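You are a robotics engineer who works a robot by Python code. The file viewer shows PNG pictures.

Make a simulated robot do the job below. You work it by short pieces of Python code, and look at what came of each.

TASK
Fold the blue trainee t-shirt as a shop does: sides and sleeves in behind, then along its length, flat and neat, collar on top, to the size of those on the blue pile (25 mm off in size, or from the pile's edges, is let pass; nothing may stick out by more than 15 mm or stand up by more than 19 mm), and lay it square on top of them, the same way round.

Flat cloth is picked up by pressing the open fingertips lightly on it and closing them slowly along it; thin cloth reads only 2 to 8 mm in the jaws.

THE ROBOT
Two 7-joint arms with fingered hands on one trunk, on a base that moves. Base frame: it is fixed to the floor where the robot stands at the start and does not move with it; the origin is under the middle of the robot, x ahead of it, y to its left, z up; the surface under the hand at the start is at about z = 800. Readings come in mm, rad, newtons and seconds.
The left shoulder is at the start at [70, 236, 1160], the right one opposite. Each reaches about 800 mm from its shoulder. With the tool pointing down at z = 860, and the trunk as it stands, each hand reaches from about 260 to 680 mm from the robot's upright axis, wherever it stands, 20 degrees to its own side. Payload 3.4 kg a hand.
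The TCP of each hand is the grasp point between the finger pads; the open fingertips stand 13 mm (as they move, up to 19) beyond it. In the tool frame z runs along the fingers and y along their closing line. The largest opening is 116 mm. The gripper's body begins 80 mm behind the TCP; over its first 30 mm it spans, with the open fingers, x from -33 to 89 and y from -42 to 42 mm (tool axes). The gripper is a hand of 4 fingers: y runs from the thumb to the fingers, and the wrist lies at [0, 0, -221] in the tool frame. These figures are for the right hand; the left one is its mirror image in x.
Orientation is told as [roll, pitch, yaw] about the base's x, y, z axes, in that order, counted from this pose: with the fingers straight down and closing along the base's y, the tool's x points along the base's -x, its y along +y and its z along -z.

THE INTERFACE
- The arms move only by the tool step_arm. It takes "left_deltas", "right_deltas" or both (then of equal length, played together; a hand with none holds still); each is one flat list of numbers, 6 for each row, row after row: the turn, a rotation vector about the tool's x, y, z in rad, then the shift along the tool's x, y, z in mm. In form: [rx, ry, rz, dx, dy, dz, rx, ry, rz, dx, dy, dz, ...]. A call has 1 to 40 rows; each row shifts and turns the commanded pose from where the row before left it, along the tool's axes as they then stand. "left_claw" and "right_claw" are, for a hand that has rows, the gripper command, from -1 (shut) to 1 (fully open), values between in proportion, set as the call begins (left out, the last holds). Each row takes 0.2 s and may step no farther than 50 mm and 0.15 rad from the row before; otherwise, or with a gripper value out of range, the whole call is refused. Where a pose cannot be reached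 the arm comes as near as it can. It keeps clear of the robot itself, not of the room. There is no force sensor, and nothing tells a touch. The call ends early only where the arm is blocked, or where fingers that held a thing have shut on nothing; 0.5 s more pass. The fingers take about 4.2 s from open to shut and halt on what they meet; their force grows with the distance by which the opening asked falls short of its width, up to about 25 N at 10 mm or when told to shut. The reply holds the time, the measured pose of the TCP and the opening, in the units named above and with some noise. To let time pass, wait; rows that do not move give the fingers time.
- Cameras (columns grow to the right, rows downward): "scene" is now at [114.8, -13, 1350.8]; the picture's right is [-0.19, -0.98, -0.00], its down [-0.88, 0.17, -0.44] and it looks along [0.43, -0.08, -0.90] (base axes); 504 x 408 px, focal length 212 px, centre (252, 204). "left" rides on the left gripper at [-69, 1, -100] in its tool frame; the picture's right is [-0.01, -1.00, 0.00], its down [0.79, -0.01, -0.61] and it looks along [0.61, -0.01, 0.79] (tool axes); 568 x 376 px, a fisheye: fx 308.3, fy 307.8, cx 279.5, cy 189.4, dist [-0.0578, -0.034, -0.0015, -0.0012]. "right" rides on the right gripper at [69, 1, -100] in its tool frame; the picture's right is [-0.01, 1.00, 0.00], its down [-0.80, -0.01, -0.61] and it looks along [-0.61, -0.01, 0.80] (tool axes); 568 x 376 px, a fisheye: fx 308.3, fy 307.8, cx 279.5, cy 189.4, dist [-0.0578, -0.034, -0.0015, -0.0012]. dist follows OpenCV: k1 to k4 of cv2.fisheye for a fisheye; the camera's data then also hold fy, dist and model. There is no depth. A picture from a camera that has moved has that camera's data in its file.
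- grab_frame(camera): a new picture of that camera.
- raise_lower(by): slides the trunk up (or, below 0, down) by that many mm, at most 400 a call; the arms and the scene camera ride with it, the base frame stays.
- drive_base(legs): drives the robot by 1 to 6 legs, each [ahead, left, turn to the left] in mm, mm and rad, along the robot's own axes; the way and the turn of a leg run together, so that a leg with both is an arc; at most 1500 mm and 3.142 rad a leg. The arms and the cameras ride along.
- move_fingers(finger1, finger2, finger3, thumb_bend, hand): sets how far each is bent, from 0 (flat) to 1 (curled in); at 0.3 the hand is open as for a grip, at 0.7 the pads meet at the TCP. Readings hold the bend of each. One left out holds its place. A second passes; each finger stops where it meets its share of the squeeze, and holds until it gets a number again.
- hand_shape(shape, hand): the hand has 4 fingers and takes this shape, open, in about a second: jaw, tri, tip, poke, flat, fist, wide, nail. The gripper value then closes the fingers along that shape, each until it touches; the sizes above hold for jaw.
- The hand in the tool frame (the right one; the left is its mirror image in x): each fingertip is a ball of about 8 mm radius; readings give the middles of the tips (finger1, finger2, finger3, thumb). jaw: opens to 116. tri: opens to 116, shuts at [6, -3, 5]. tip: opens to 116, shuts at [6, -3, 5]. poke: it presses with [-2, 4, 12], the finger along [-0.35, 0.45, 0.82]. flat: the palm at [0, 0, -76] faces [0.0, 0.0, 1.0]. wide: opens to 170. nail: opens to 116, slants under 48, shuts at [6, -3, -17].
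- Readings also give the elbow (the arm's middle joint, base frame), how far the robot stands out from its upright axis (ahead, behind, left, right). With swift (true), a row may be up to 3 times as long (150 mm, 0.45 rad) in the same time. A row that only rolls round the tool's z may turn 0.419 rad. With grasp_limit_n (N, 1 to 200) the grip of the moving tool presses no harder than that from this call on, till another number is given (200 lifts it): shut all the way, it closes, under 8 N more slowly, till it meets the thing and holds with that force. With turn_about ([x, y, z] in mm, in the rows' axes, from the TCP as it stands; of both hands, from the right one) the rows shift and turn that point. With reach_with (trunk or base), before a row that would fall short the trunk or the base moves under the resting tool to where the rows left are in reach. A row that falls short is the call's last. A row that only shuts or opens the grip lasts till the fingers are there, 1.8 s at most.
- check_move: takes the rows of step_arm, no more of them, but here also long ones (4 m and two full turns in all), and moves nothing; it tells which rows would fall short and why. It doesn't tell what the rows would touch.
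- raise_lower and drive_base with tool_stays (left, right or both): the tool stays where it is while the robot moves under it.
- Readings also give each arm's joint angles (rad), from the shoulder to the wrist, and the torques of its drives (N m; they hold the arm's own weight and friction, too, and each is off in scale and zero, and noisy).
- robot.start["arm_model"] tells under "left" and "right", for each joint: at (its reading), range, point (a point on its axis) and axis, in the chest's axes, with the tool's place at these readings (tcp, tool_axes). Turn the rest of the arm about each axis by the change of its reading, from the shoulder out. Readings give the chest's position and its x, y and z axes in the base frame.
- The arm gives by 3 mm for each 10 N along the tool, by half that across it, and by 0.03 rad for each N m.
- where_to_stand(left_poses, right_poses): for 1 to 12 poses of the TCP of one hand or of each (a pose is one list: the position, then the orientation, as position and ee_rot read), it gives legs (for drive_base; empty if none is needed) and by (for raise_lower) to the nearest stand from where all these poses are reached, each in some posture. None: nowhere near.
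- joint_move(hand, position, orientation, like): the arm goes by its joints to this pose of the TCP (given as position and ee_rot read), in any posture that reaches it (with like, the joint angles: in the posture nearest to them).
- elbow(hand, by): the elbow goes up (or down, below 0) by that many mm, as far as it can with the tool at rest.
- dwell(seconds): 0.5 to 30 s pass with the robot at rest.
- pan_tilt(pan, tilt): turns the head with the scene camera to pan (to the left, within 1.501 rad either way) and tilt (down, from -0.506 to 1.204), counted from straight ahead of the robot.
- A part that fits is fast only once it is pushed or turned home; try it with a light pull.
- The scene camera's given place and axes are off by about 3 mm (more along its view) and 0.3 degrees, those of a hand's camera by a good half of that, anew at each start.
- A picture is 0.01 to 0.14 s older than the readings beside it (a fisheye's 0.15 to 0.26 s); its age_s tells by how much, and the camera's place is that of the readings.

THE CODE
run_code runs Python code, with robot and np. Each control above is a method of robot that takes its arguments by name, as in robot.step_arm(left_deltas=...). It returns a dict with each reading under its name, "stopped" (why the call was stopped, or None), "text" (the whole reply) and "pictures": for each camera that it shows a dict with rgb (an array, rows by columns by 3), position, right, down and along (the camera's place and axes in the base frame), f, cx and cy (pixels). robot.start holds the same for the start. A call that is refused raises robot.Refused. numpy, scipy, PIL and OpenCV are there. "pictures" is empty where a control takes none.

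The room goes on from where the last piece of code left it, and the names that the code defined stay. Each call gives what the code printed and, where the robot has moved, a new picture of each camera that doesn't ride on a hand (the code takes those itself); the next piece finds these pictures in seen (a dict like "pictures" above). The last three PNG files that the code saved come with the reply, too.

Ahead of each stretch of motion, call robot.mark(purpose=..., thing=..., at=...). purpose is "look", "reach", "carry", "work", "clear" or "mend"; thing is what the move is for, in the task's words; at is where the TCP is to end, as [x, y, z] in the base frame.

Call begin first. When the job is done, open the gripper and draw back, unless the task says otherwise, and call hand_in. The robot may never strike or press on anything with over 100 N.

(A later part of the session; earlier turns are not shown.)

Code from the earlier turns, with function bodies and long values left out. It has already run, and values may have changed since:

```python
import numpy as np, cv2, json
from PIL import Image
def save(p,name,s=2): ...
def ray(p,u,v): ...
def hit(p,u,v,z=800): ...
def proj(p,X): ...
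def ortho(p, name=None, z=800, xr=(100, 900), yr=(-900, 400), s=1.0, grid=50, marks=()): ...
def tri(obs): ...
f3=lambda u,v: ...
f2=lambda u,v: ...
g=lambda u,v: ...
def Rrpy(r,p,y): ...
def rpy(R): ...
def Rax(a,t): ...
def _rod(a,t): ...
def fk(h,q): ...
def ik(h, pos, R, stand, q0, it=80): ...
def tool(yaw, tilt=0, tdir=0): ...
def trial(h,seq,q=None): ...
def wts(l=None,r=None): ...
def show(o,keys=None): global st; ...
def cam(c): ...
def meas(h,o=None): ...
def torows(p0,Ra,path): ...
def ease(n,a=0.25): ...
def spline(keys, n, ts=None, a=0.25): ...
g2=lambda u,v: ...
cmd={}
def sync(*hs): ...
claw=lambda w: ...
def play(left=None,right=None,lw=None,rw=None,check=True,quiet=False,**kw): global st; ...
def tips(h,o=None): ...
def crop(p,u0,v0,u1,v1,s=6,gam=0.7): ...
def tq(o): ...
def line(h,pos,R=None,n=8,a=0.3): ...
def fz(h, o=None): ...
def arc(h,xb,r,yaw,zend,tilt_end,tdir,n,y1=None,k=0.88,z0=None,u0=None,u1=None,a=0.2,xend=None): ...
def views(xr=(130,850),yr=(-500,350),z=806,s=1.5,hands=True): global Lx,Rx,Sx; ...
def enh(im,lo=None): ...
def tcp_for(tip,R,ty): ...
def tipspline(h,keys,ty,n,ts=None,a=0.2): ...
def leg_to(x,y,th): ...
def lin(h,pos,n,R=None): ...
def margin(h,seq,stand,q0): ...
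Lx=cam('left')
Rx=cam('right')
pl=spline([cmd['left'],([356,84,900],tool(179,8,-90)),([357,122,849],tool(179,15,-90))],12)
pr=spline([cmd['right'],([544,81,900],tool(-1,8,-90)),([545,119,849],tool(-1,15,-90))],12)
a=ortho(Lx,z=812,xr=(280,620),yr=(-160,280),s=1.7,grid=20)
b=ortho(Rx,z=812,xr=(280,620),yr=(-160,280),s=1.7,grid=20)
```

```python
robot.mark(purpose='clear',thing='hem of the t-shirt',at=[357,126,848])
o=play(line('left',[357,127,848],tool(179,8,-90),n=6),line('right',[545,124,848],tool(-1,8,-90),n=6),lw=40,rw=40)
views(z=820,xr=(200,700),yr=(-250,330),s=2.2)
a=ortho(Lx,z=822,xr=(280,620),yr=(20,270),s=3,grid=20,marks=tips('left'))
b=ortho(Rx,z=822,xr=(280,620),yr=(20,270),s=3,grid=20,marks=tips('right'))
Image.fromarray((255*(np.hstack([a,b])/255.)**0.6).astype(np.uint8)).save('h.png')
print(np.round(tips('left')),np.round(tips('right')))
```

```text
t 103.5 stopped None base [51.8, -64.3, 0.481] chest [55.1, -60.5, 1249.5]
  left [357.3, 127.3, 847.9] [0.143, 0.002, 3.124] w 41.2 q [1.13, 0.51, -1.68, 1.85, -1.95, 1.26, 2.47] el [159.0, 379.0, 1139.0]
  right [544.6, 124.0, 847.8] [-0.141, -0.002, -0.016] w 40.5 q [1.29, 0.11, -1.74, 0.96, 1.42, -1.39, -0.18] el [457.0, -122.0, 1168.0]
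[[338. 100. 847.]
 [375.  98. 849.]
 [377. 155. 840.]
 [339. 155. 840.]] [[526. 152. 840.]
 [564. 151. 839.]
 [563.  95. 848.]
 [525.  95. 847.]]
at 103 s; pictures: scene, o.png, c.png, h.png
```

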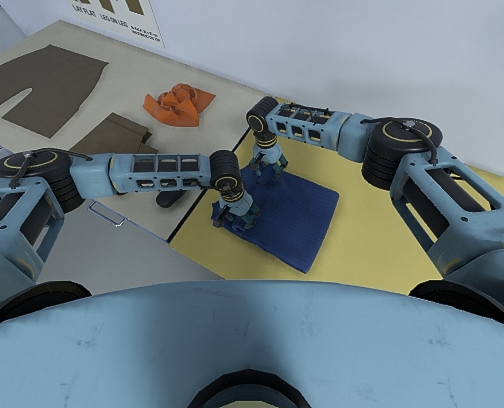

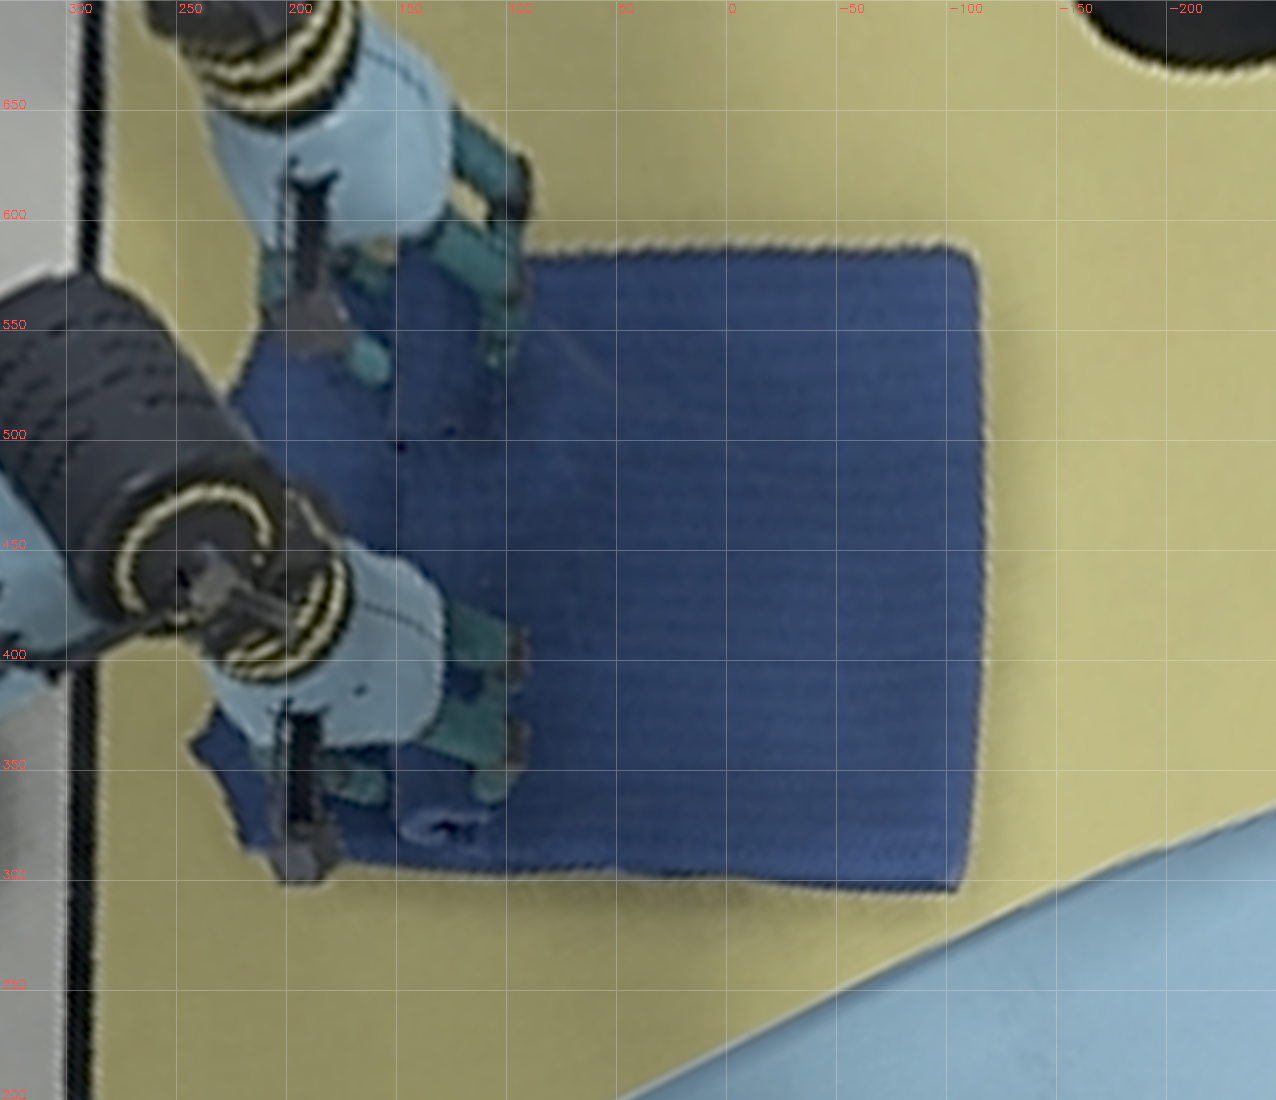

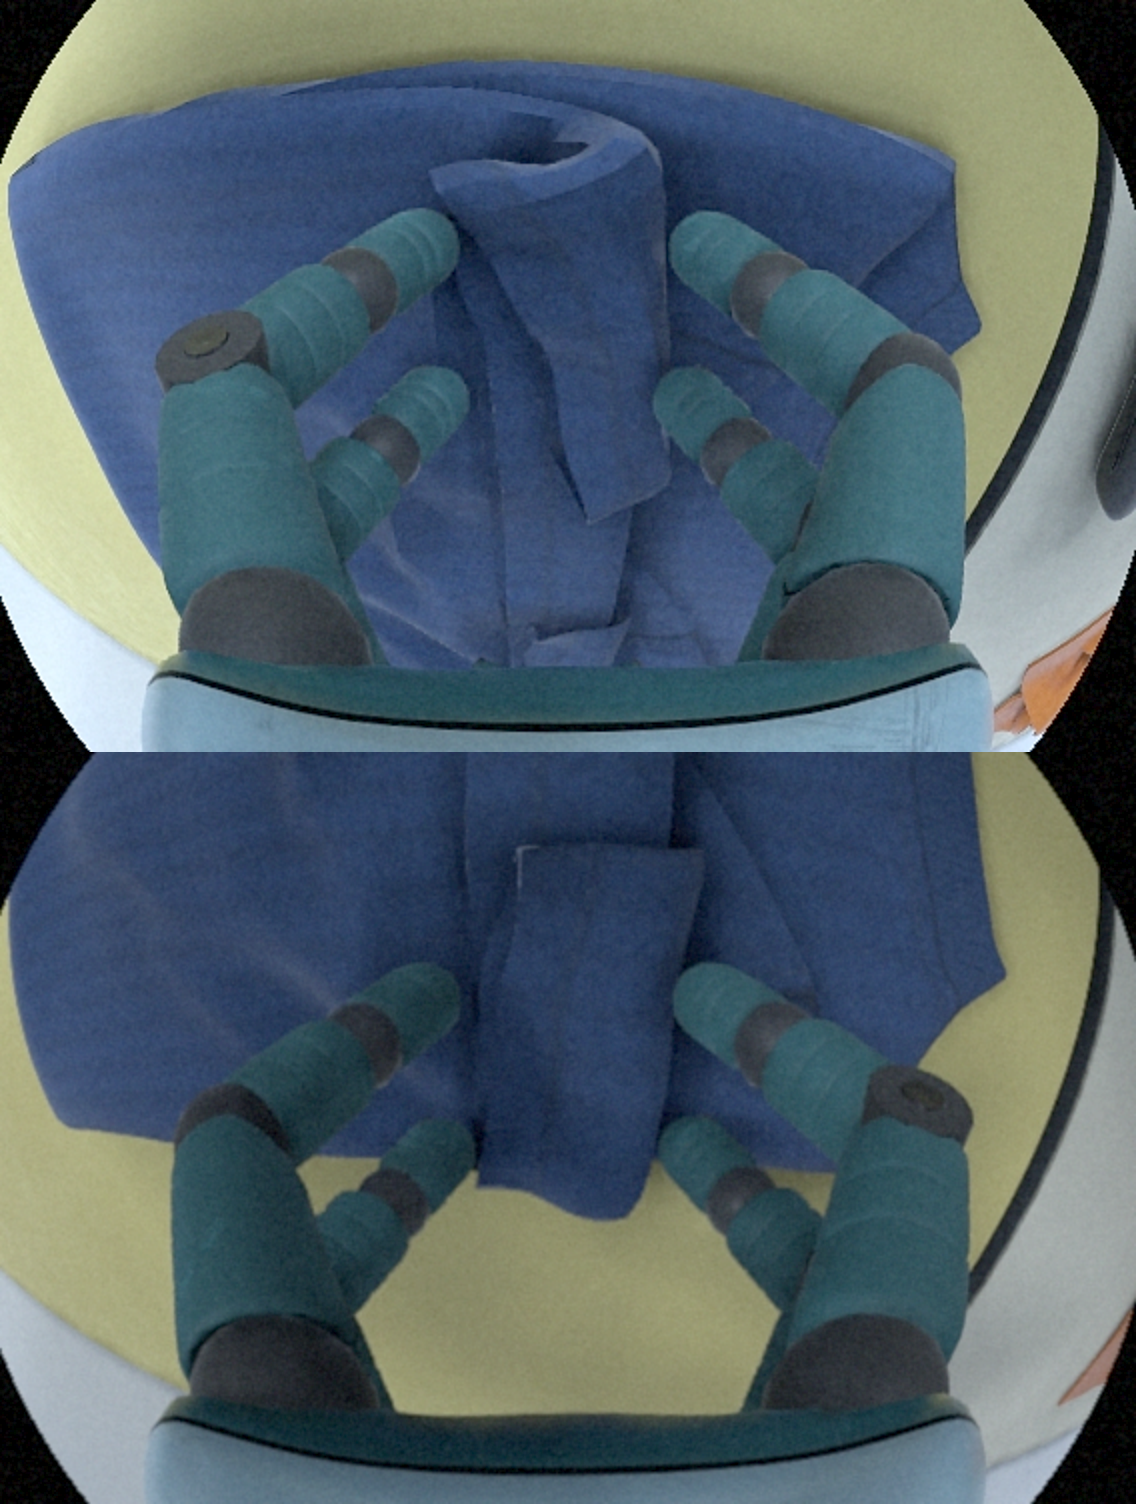

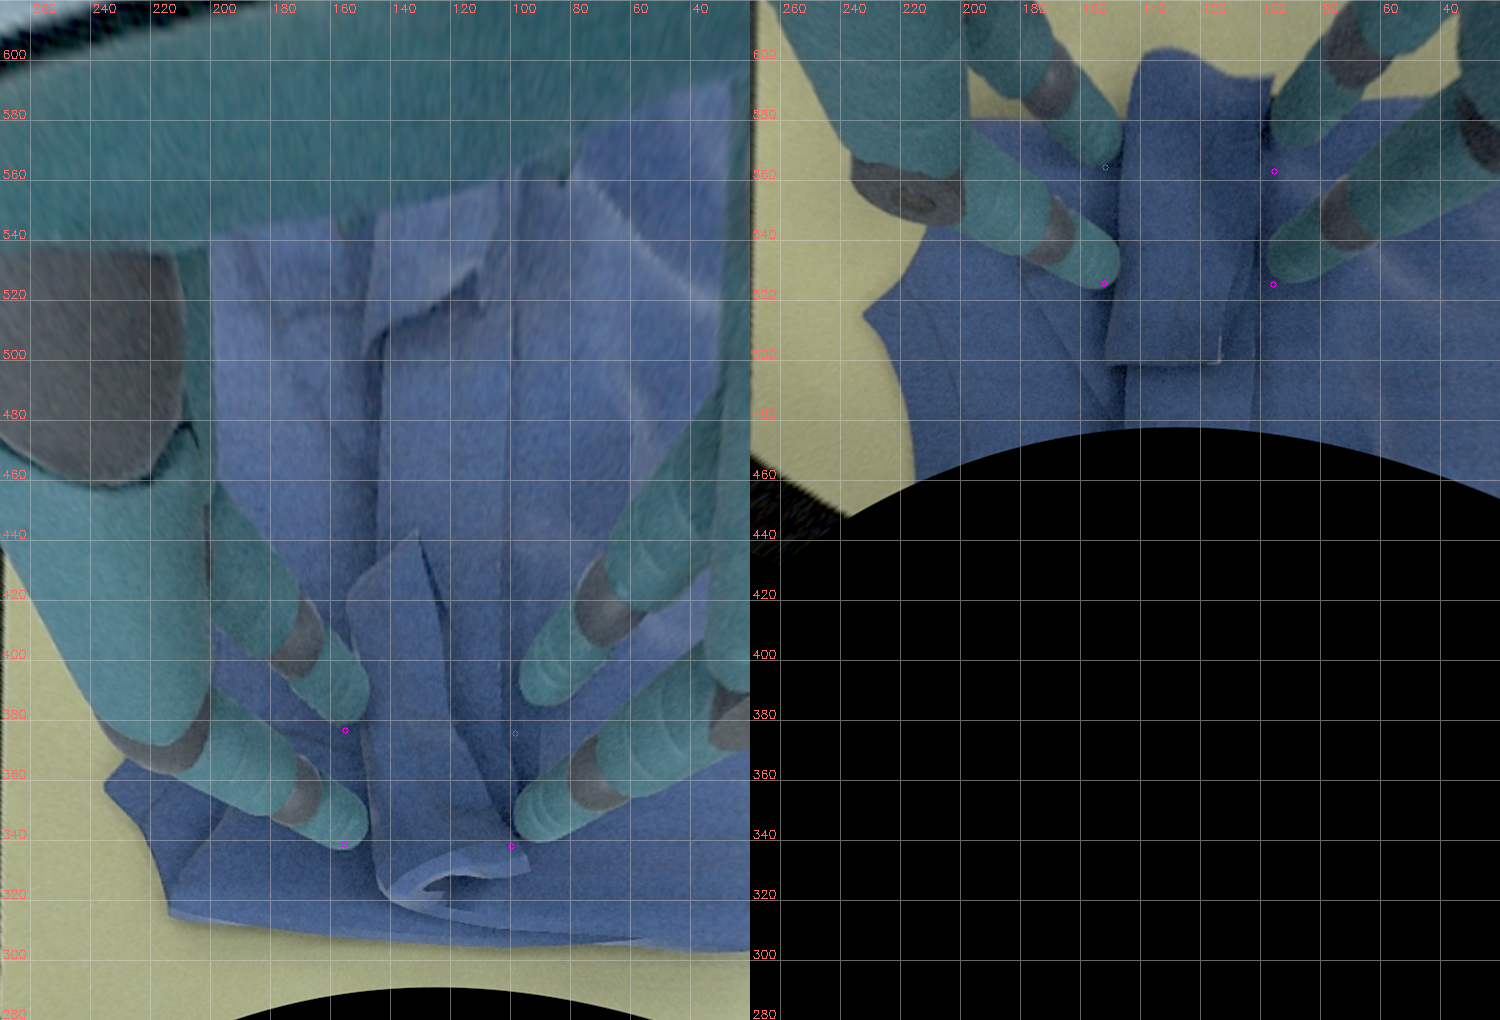

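```python
robot.mark(purpose='work',thing='brush the curled hem flat',at=[357,236,838])
ts=np.array([0,0.24,0.5,0.75,1.0])
pl=tipspline('left',[([357,90,829.5],tool(179,3,90)),([357,128,829],tool(179,9,90)),([357,168,827],tool(179,13,90)),([357,208,825.5],tool(179,16,90))],28.5,20,ts=ts)
pr=tipspline('right',[([544,88,829.5],tool(-1,3,90)),([544,126,829],tool(-1,9,90)),([544,166,827],tool(-1,13,90)),([544,205,825.5],tool(-1,16,90))],-28.3,20,ts=ts)
o=play(pl,pr)
views(z=816,xr=(200,700),yr=(-250,330),s=2.2)
a=ortho(Lx,z=815,xr=(280,620),yr=(60,310),s=3,grid=20,marks=tips('left'))
b=ortho(Rx,z=815,xr=(280,620),yr=(60,310),s=3,grid=20,marks=tips('right'))
Image.fromarray((255*(np.hstack([a,b])/255.)**0.6).astype(np.uint8)).save('h.png')
```

```text
t 108.0 stopped None base [51.8, -64.3, 0.481] chest [55.0, -60.4, 1249.1]
  left [357.4, 234.2, 838.2] [-0.277, -0.002, 3.129] w 41.2 q [1.24, 0.51, -1.84, 1.82, -2.14, 1.47, 2.53] el [166.0, 385.0, 1161.0]
  right [544.6, 231.0, 838.1] [0.276, 0.005, -0.016] w 40.5 q [1.2, 0.01, -1.62, 0.78, 1.43, -1.0, -0.3] el [437.0, -101.0, 1149.0]
at 111 s; pictures: scene, o.png, c.png, h.png
```

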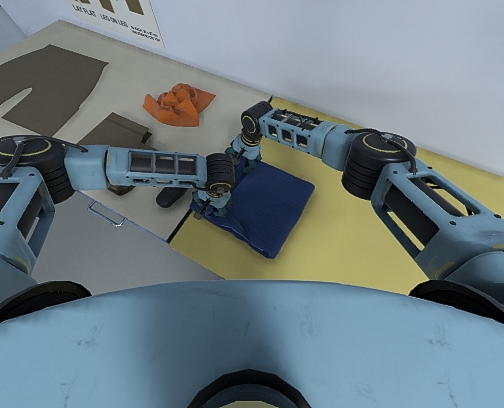

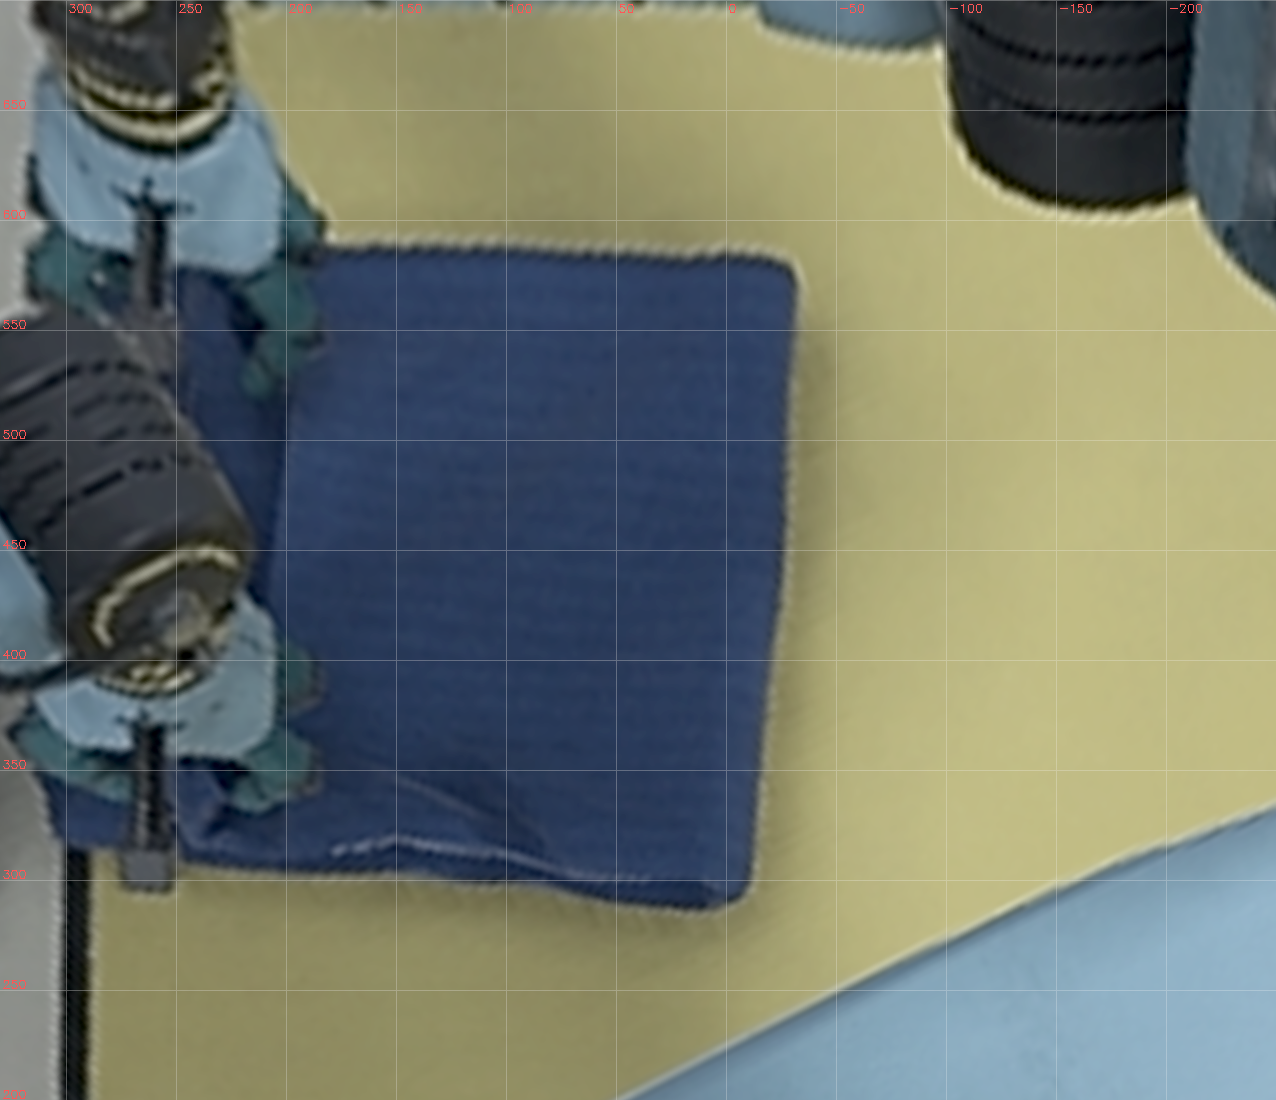

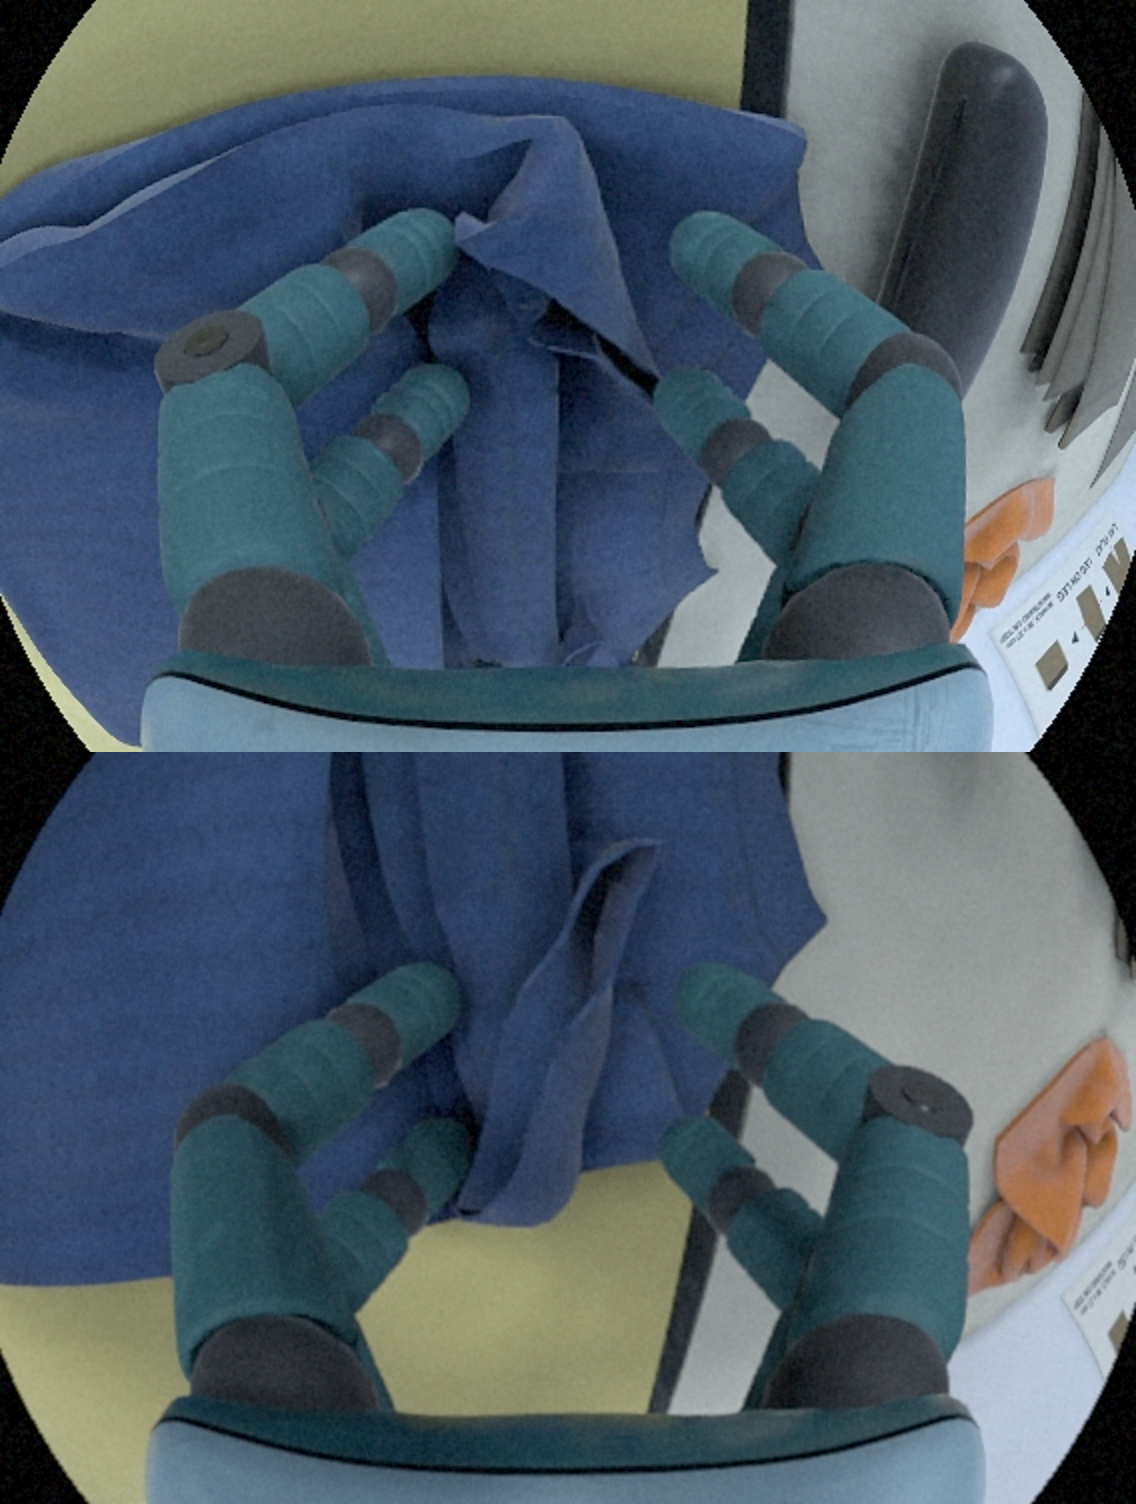

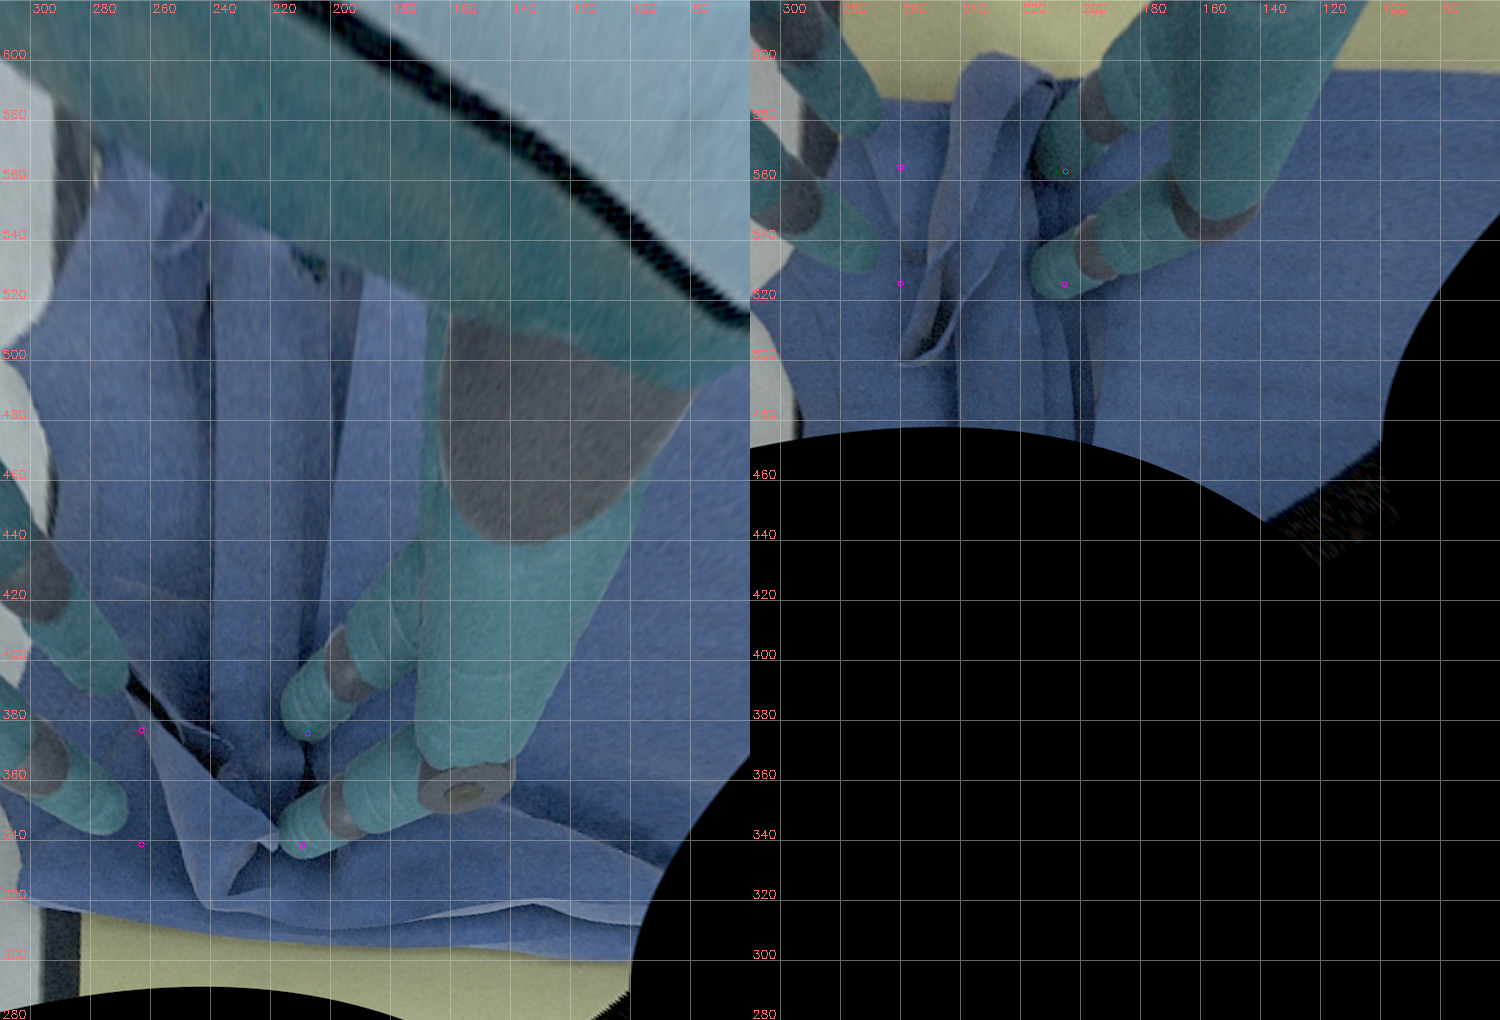

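```python
robot.mark(purpose='mend',thing='creased hem of the t-shirt',at=[357,200,930])
pl=spline([cmd['left'],([357,232,870],tool(179,16,90)),([345,200,940],tool(179,8,90))],9)
pr=spline([cmd['right'],([544,229,870],tool(-1,16,90)),([530,197,940],tool(-1,8,90))],9)
o=play(pl,pr)
views(z=816,xr=(200,700),yr=(-130,450),s=2.2)
a=ortho(Lx,z=816,xr=(270,630),yr=(-50,350),s=1.9,grid=50)
b=ortho(Rx,z=816,xr=(270,630),yr=(-50,350),s=1.9,grid=50)
Image.fromarray((255*(np.hstack([a,b])/255.)**0.6).astype(np.uint8)).save('h.png')
```

```text
t 114.1 stopped None base [51.8, -64.3, 0.481] chest [55.1, -60.5, 1249.2]
  left [344.7, 200.5, 940.5] [-0.141, 0.002, 3.126] w 41.2 q [1.38, 0.61, -1.67, 2.06, -1.89, 1.58, 2.56] el [155.0, 405.0, 1201.0]
  right [529.7, 196.9, 939.7] [0.145, 0.002, -0.017] w 40.5 q [1.41, 0.18, -1.62, 1.17, 1.47, -1.29, -0.07] el [472.0, -134.0, 1204.0]
at 114 s; pictures: scene, o.png, c.png, h.png
```

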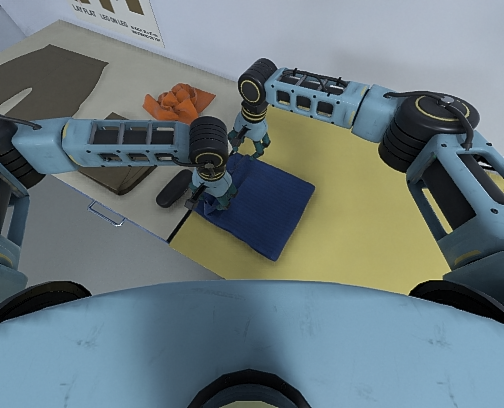

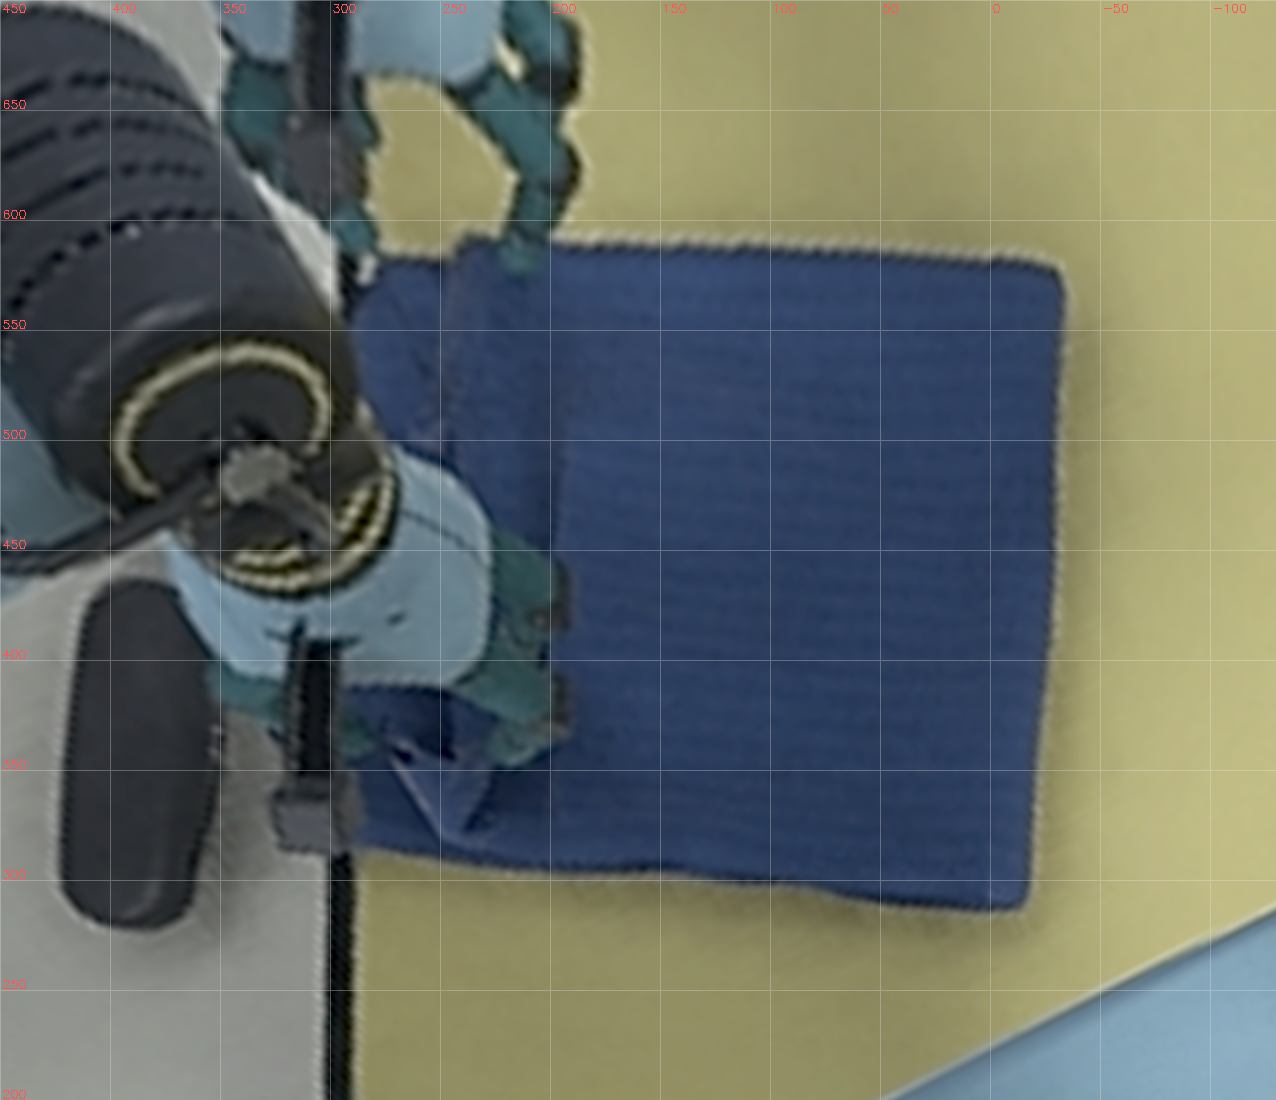

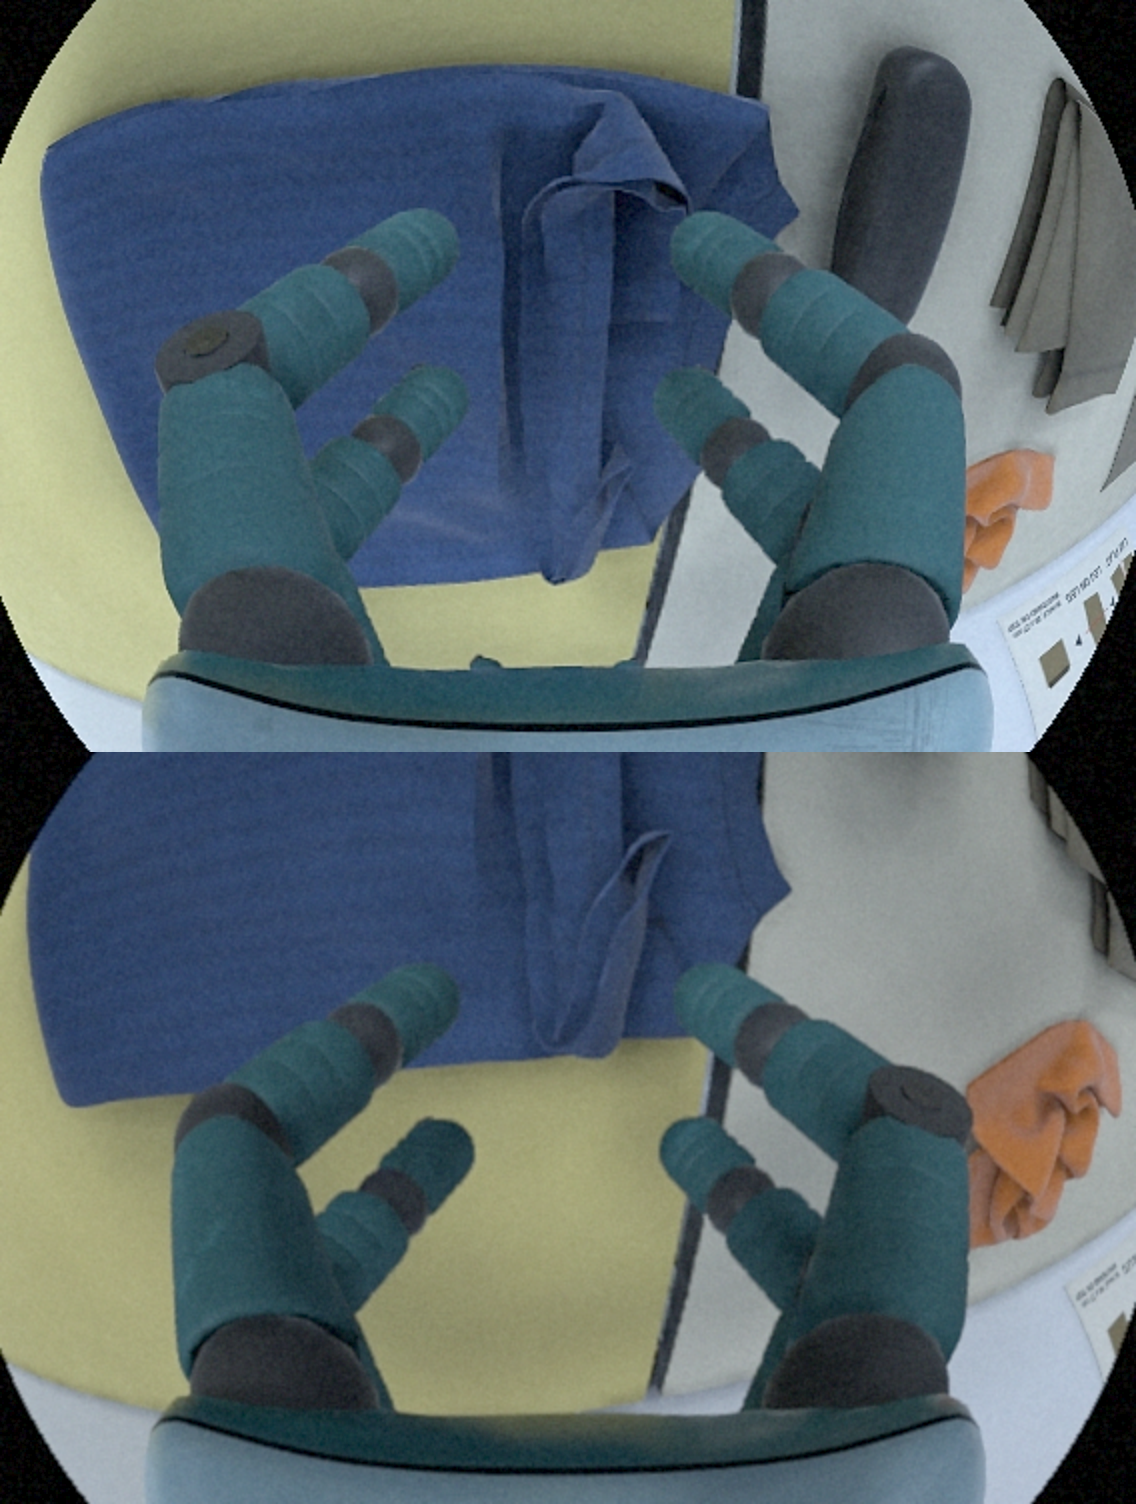

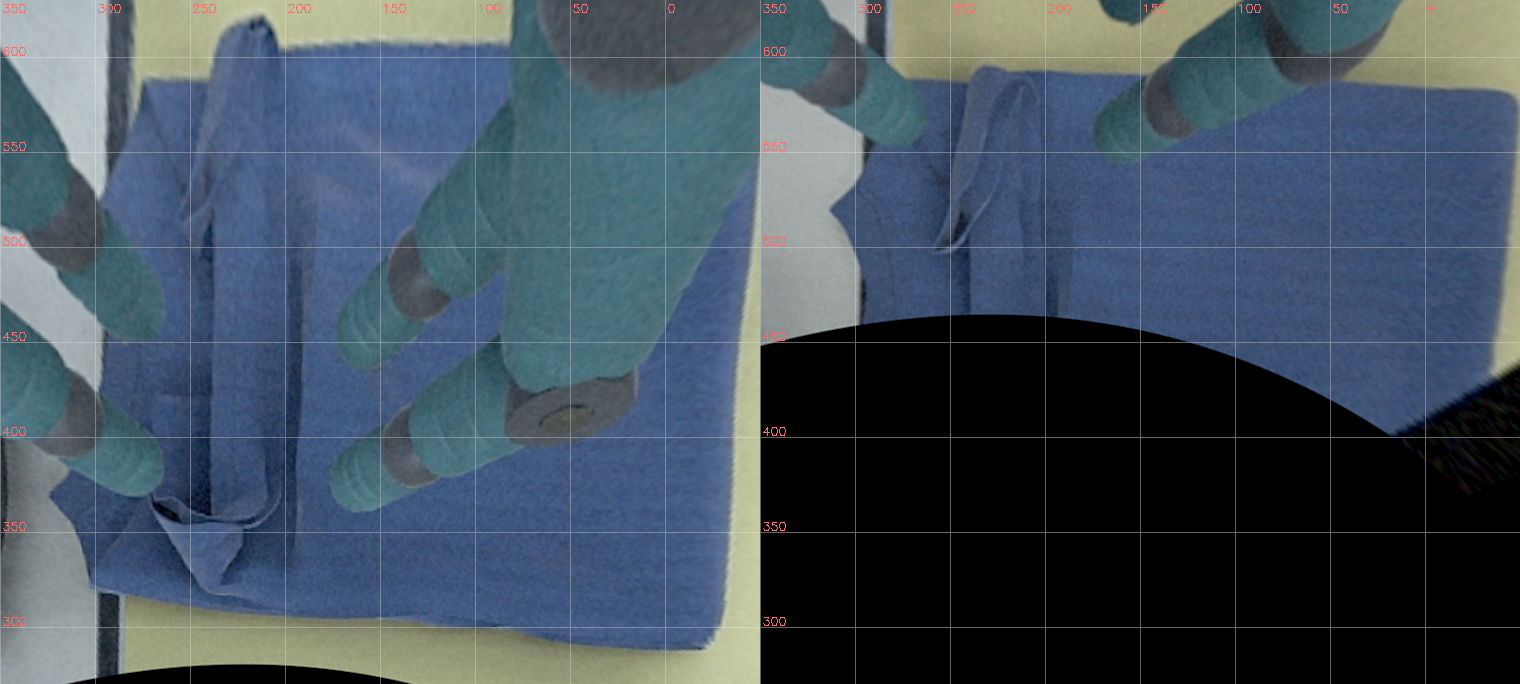

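```python
def avg(c,n=6):
    ps=[cam(c) for _ in range(n)]; p=dict(ps[0]); p['rgb']=np.mean([q['rgb'] for q in ps],0).astype(np.uint8)
    for k in ('position','right','down','along'): p[k]=np.mean([q[k] for q in ps],0)
    return p
L6=avg('left'); R6=avg('right'); S6=avg('scene')
Image.fromarray(crop(L6,210,20,420,310,5,0.55)).save('c.png')
Image.fromarray(crop(R6,210,0,420,180,6,0.55)).save('d.png')
```

```text
at 114 s; pictures: c.png, d.png
```

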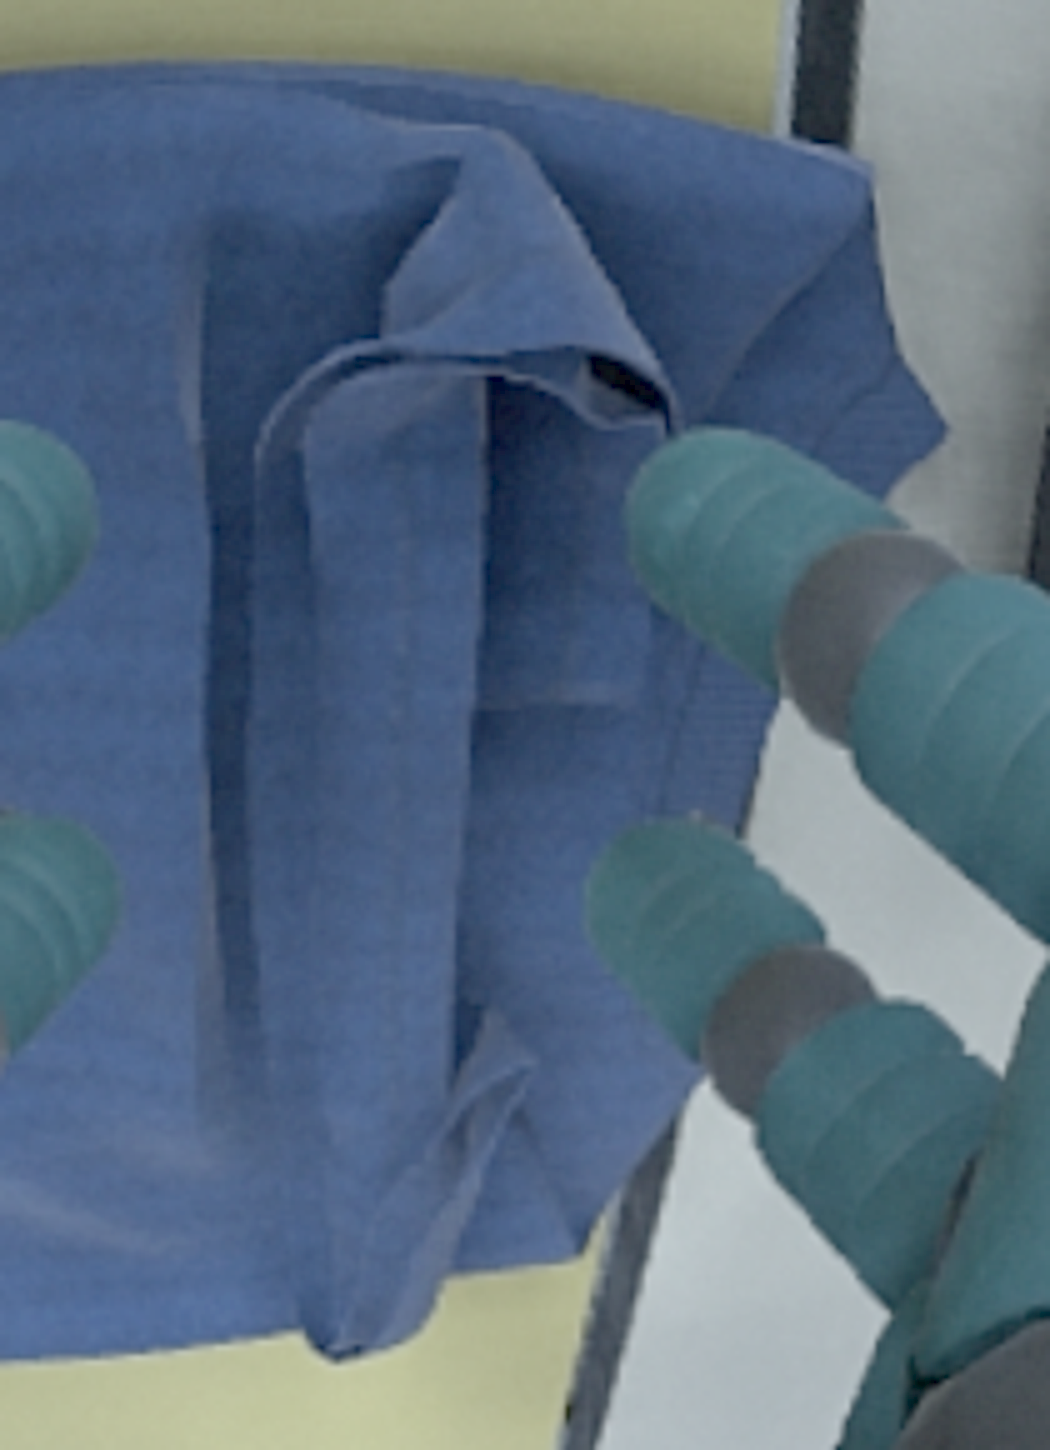

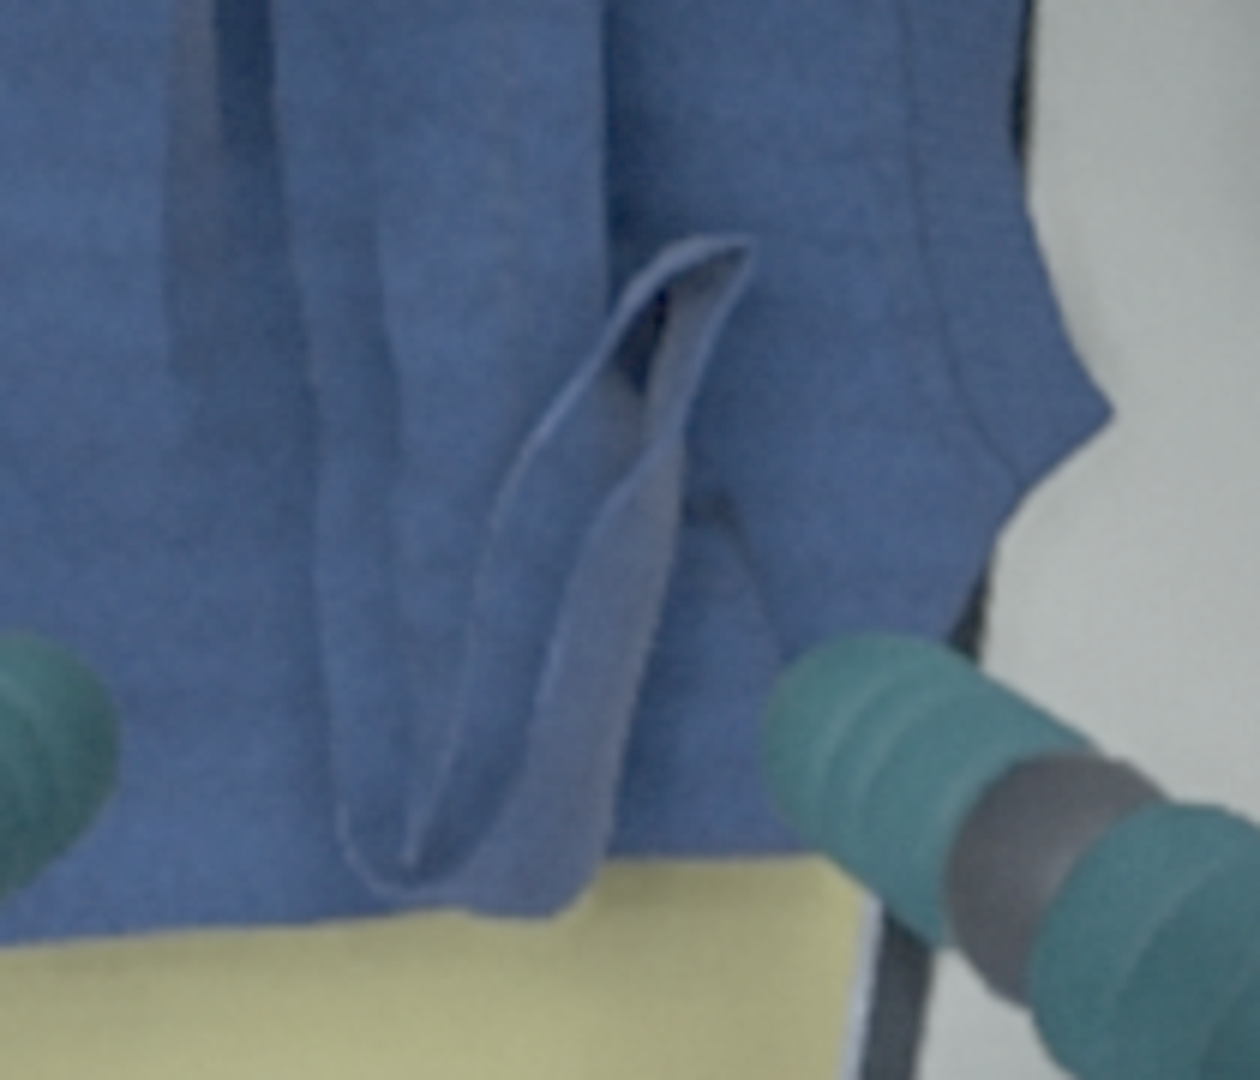

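```python
cl=lambda u,v:(210+(u+.5)/5-.5,20+(v+.5)/5-.5); cr=lambda u,v:(210+(u+.5)/6-.5,(v+.5)/6-.5)
print('far flap corner',tri([(L6,*cl(535,1062)),(R6,*cr(755,242))]))
print('far hem fold pt',tri([(L6,*cl(340,1355)),(R6,*cr(405,888))]))
print('far shoulder corner',tri([(L6,*cl(582,1252)),(S6,*np.array(proj(S6,[585,275,805])))]))
print('mid fold far corner',tri([(R6,*f2(66,1105-752)),(S6,315.5,186)]))
print('mid fold near corner',tri([(L6,*f2(46,148)),(S6,275.5,261.5)]))
def sweep(pa,pb,xr,yr,zs):
    out=[]
    for z in zs:
        a=ortho(pa,z=z,xr=xr,yr=yr,grid=0).astype(float).mean(2); b=ortho(pb,z=z,xr=xr,yr=yr,grid=0).astype(float).mean(2)
        f=lambda i:cv2.GaussianBlur(i,(0,0),1.5)-cv2.GaussianBlur(i,(0,0),8)
        out.append(np.corrcoef(f(a).ravel(),f(b).ravel())[0,1])
    i=int(np.argmax(out)); return zs[i],round(out[i],2)
zs=np.arange(800,850,1.)
for xr,yr in [((500,580),(20,100)),((480,560),(-15,40)),((520,585),(90,150)),((470,540),(170,200))]:
    print(xr,yr,'R-S',sweep(R6,S6,xr,yr,zs),'L-R',sweep(L6,R6,xr,yr,zs))
Image.fromarray(crop(S6,170,140,330,275,8,0.55)).save('c.png')
```

```text
far flap corner (array([494.4, 252.1, 834.1]), array([1.1, 1.1]))
far hem fold pt (array([570.8, 208.8, 847.1]), array([0.4, 0.4]))
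far shoulder corner (array([573.2, 269.2, 823.8]), array([2.4, 2.4]))
mid fold far corner (array([572. , -33.1, 828.8]), array([0.9, 0.9]))
mid fold near corner (array([287.7, -17.3, 819.5]), array([0.7, 0.7]))
(500, 580) (20, 100) R-S (np.float64(811.0), np.float64(0.59)) L-R (np.float64(849.0), np.float64(0.18))
(480, 560) (-15, 40) R-S (np.float64(821.0), np.float64(0.5)) L-R (np.float64(849.0), np.float64(0.42))
(520, 585) (90, 150) R-S (np.float64(831.0), np.float64(0.14)) L-R (np.float64(800.0), np.float64(0.24))
(470, 540) (170, 200) R-S (np.float64(829.0), np.float64(0.7)) L-R (np.float64(834.0), np.float64(0.66))
at 114 s; pictures: c.png
```

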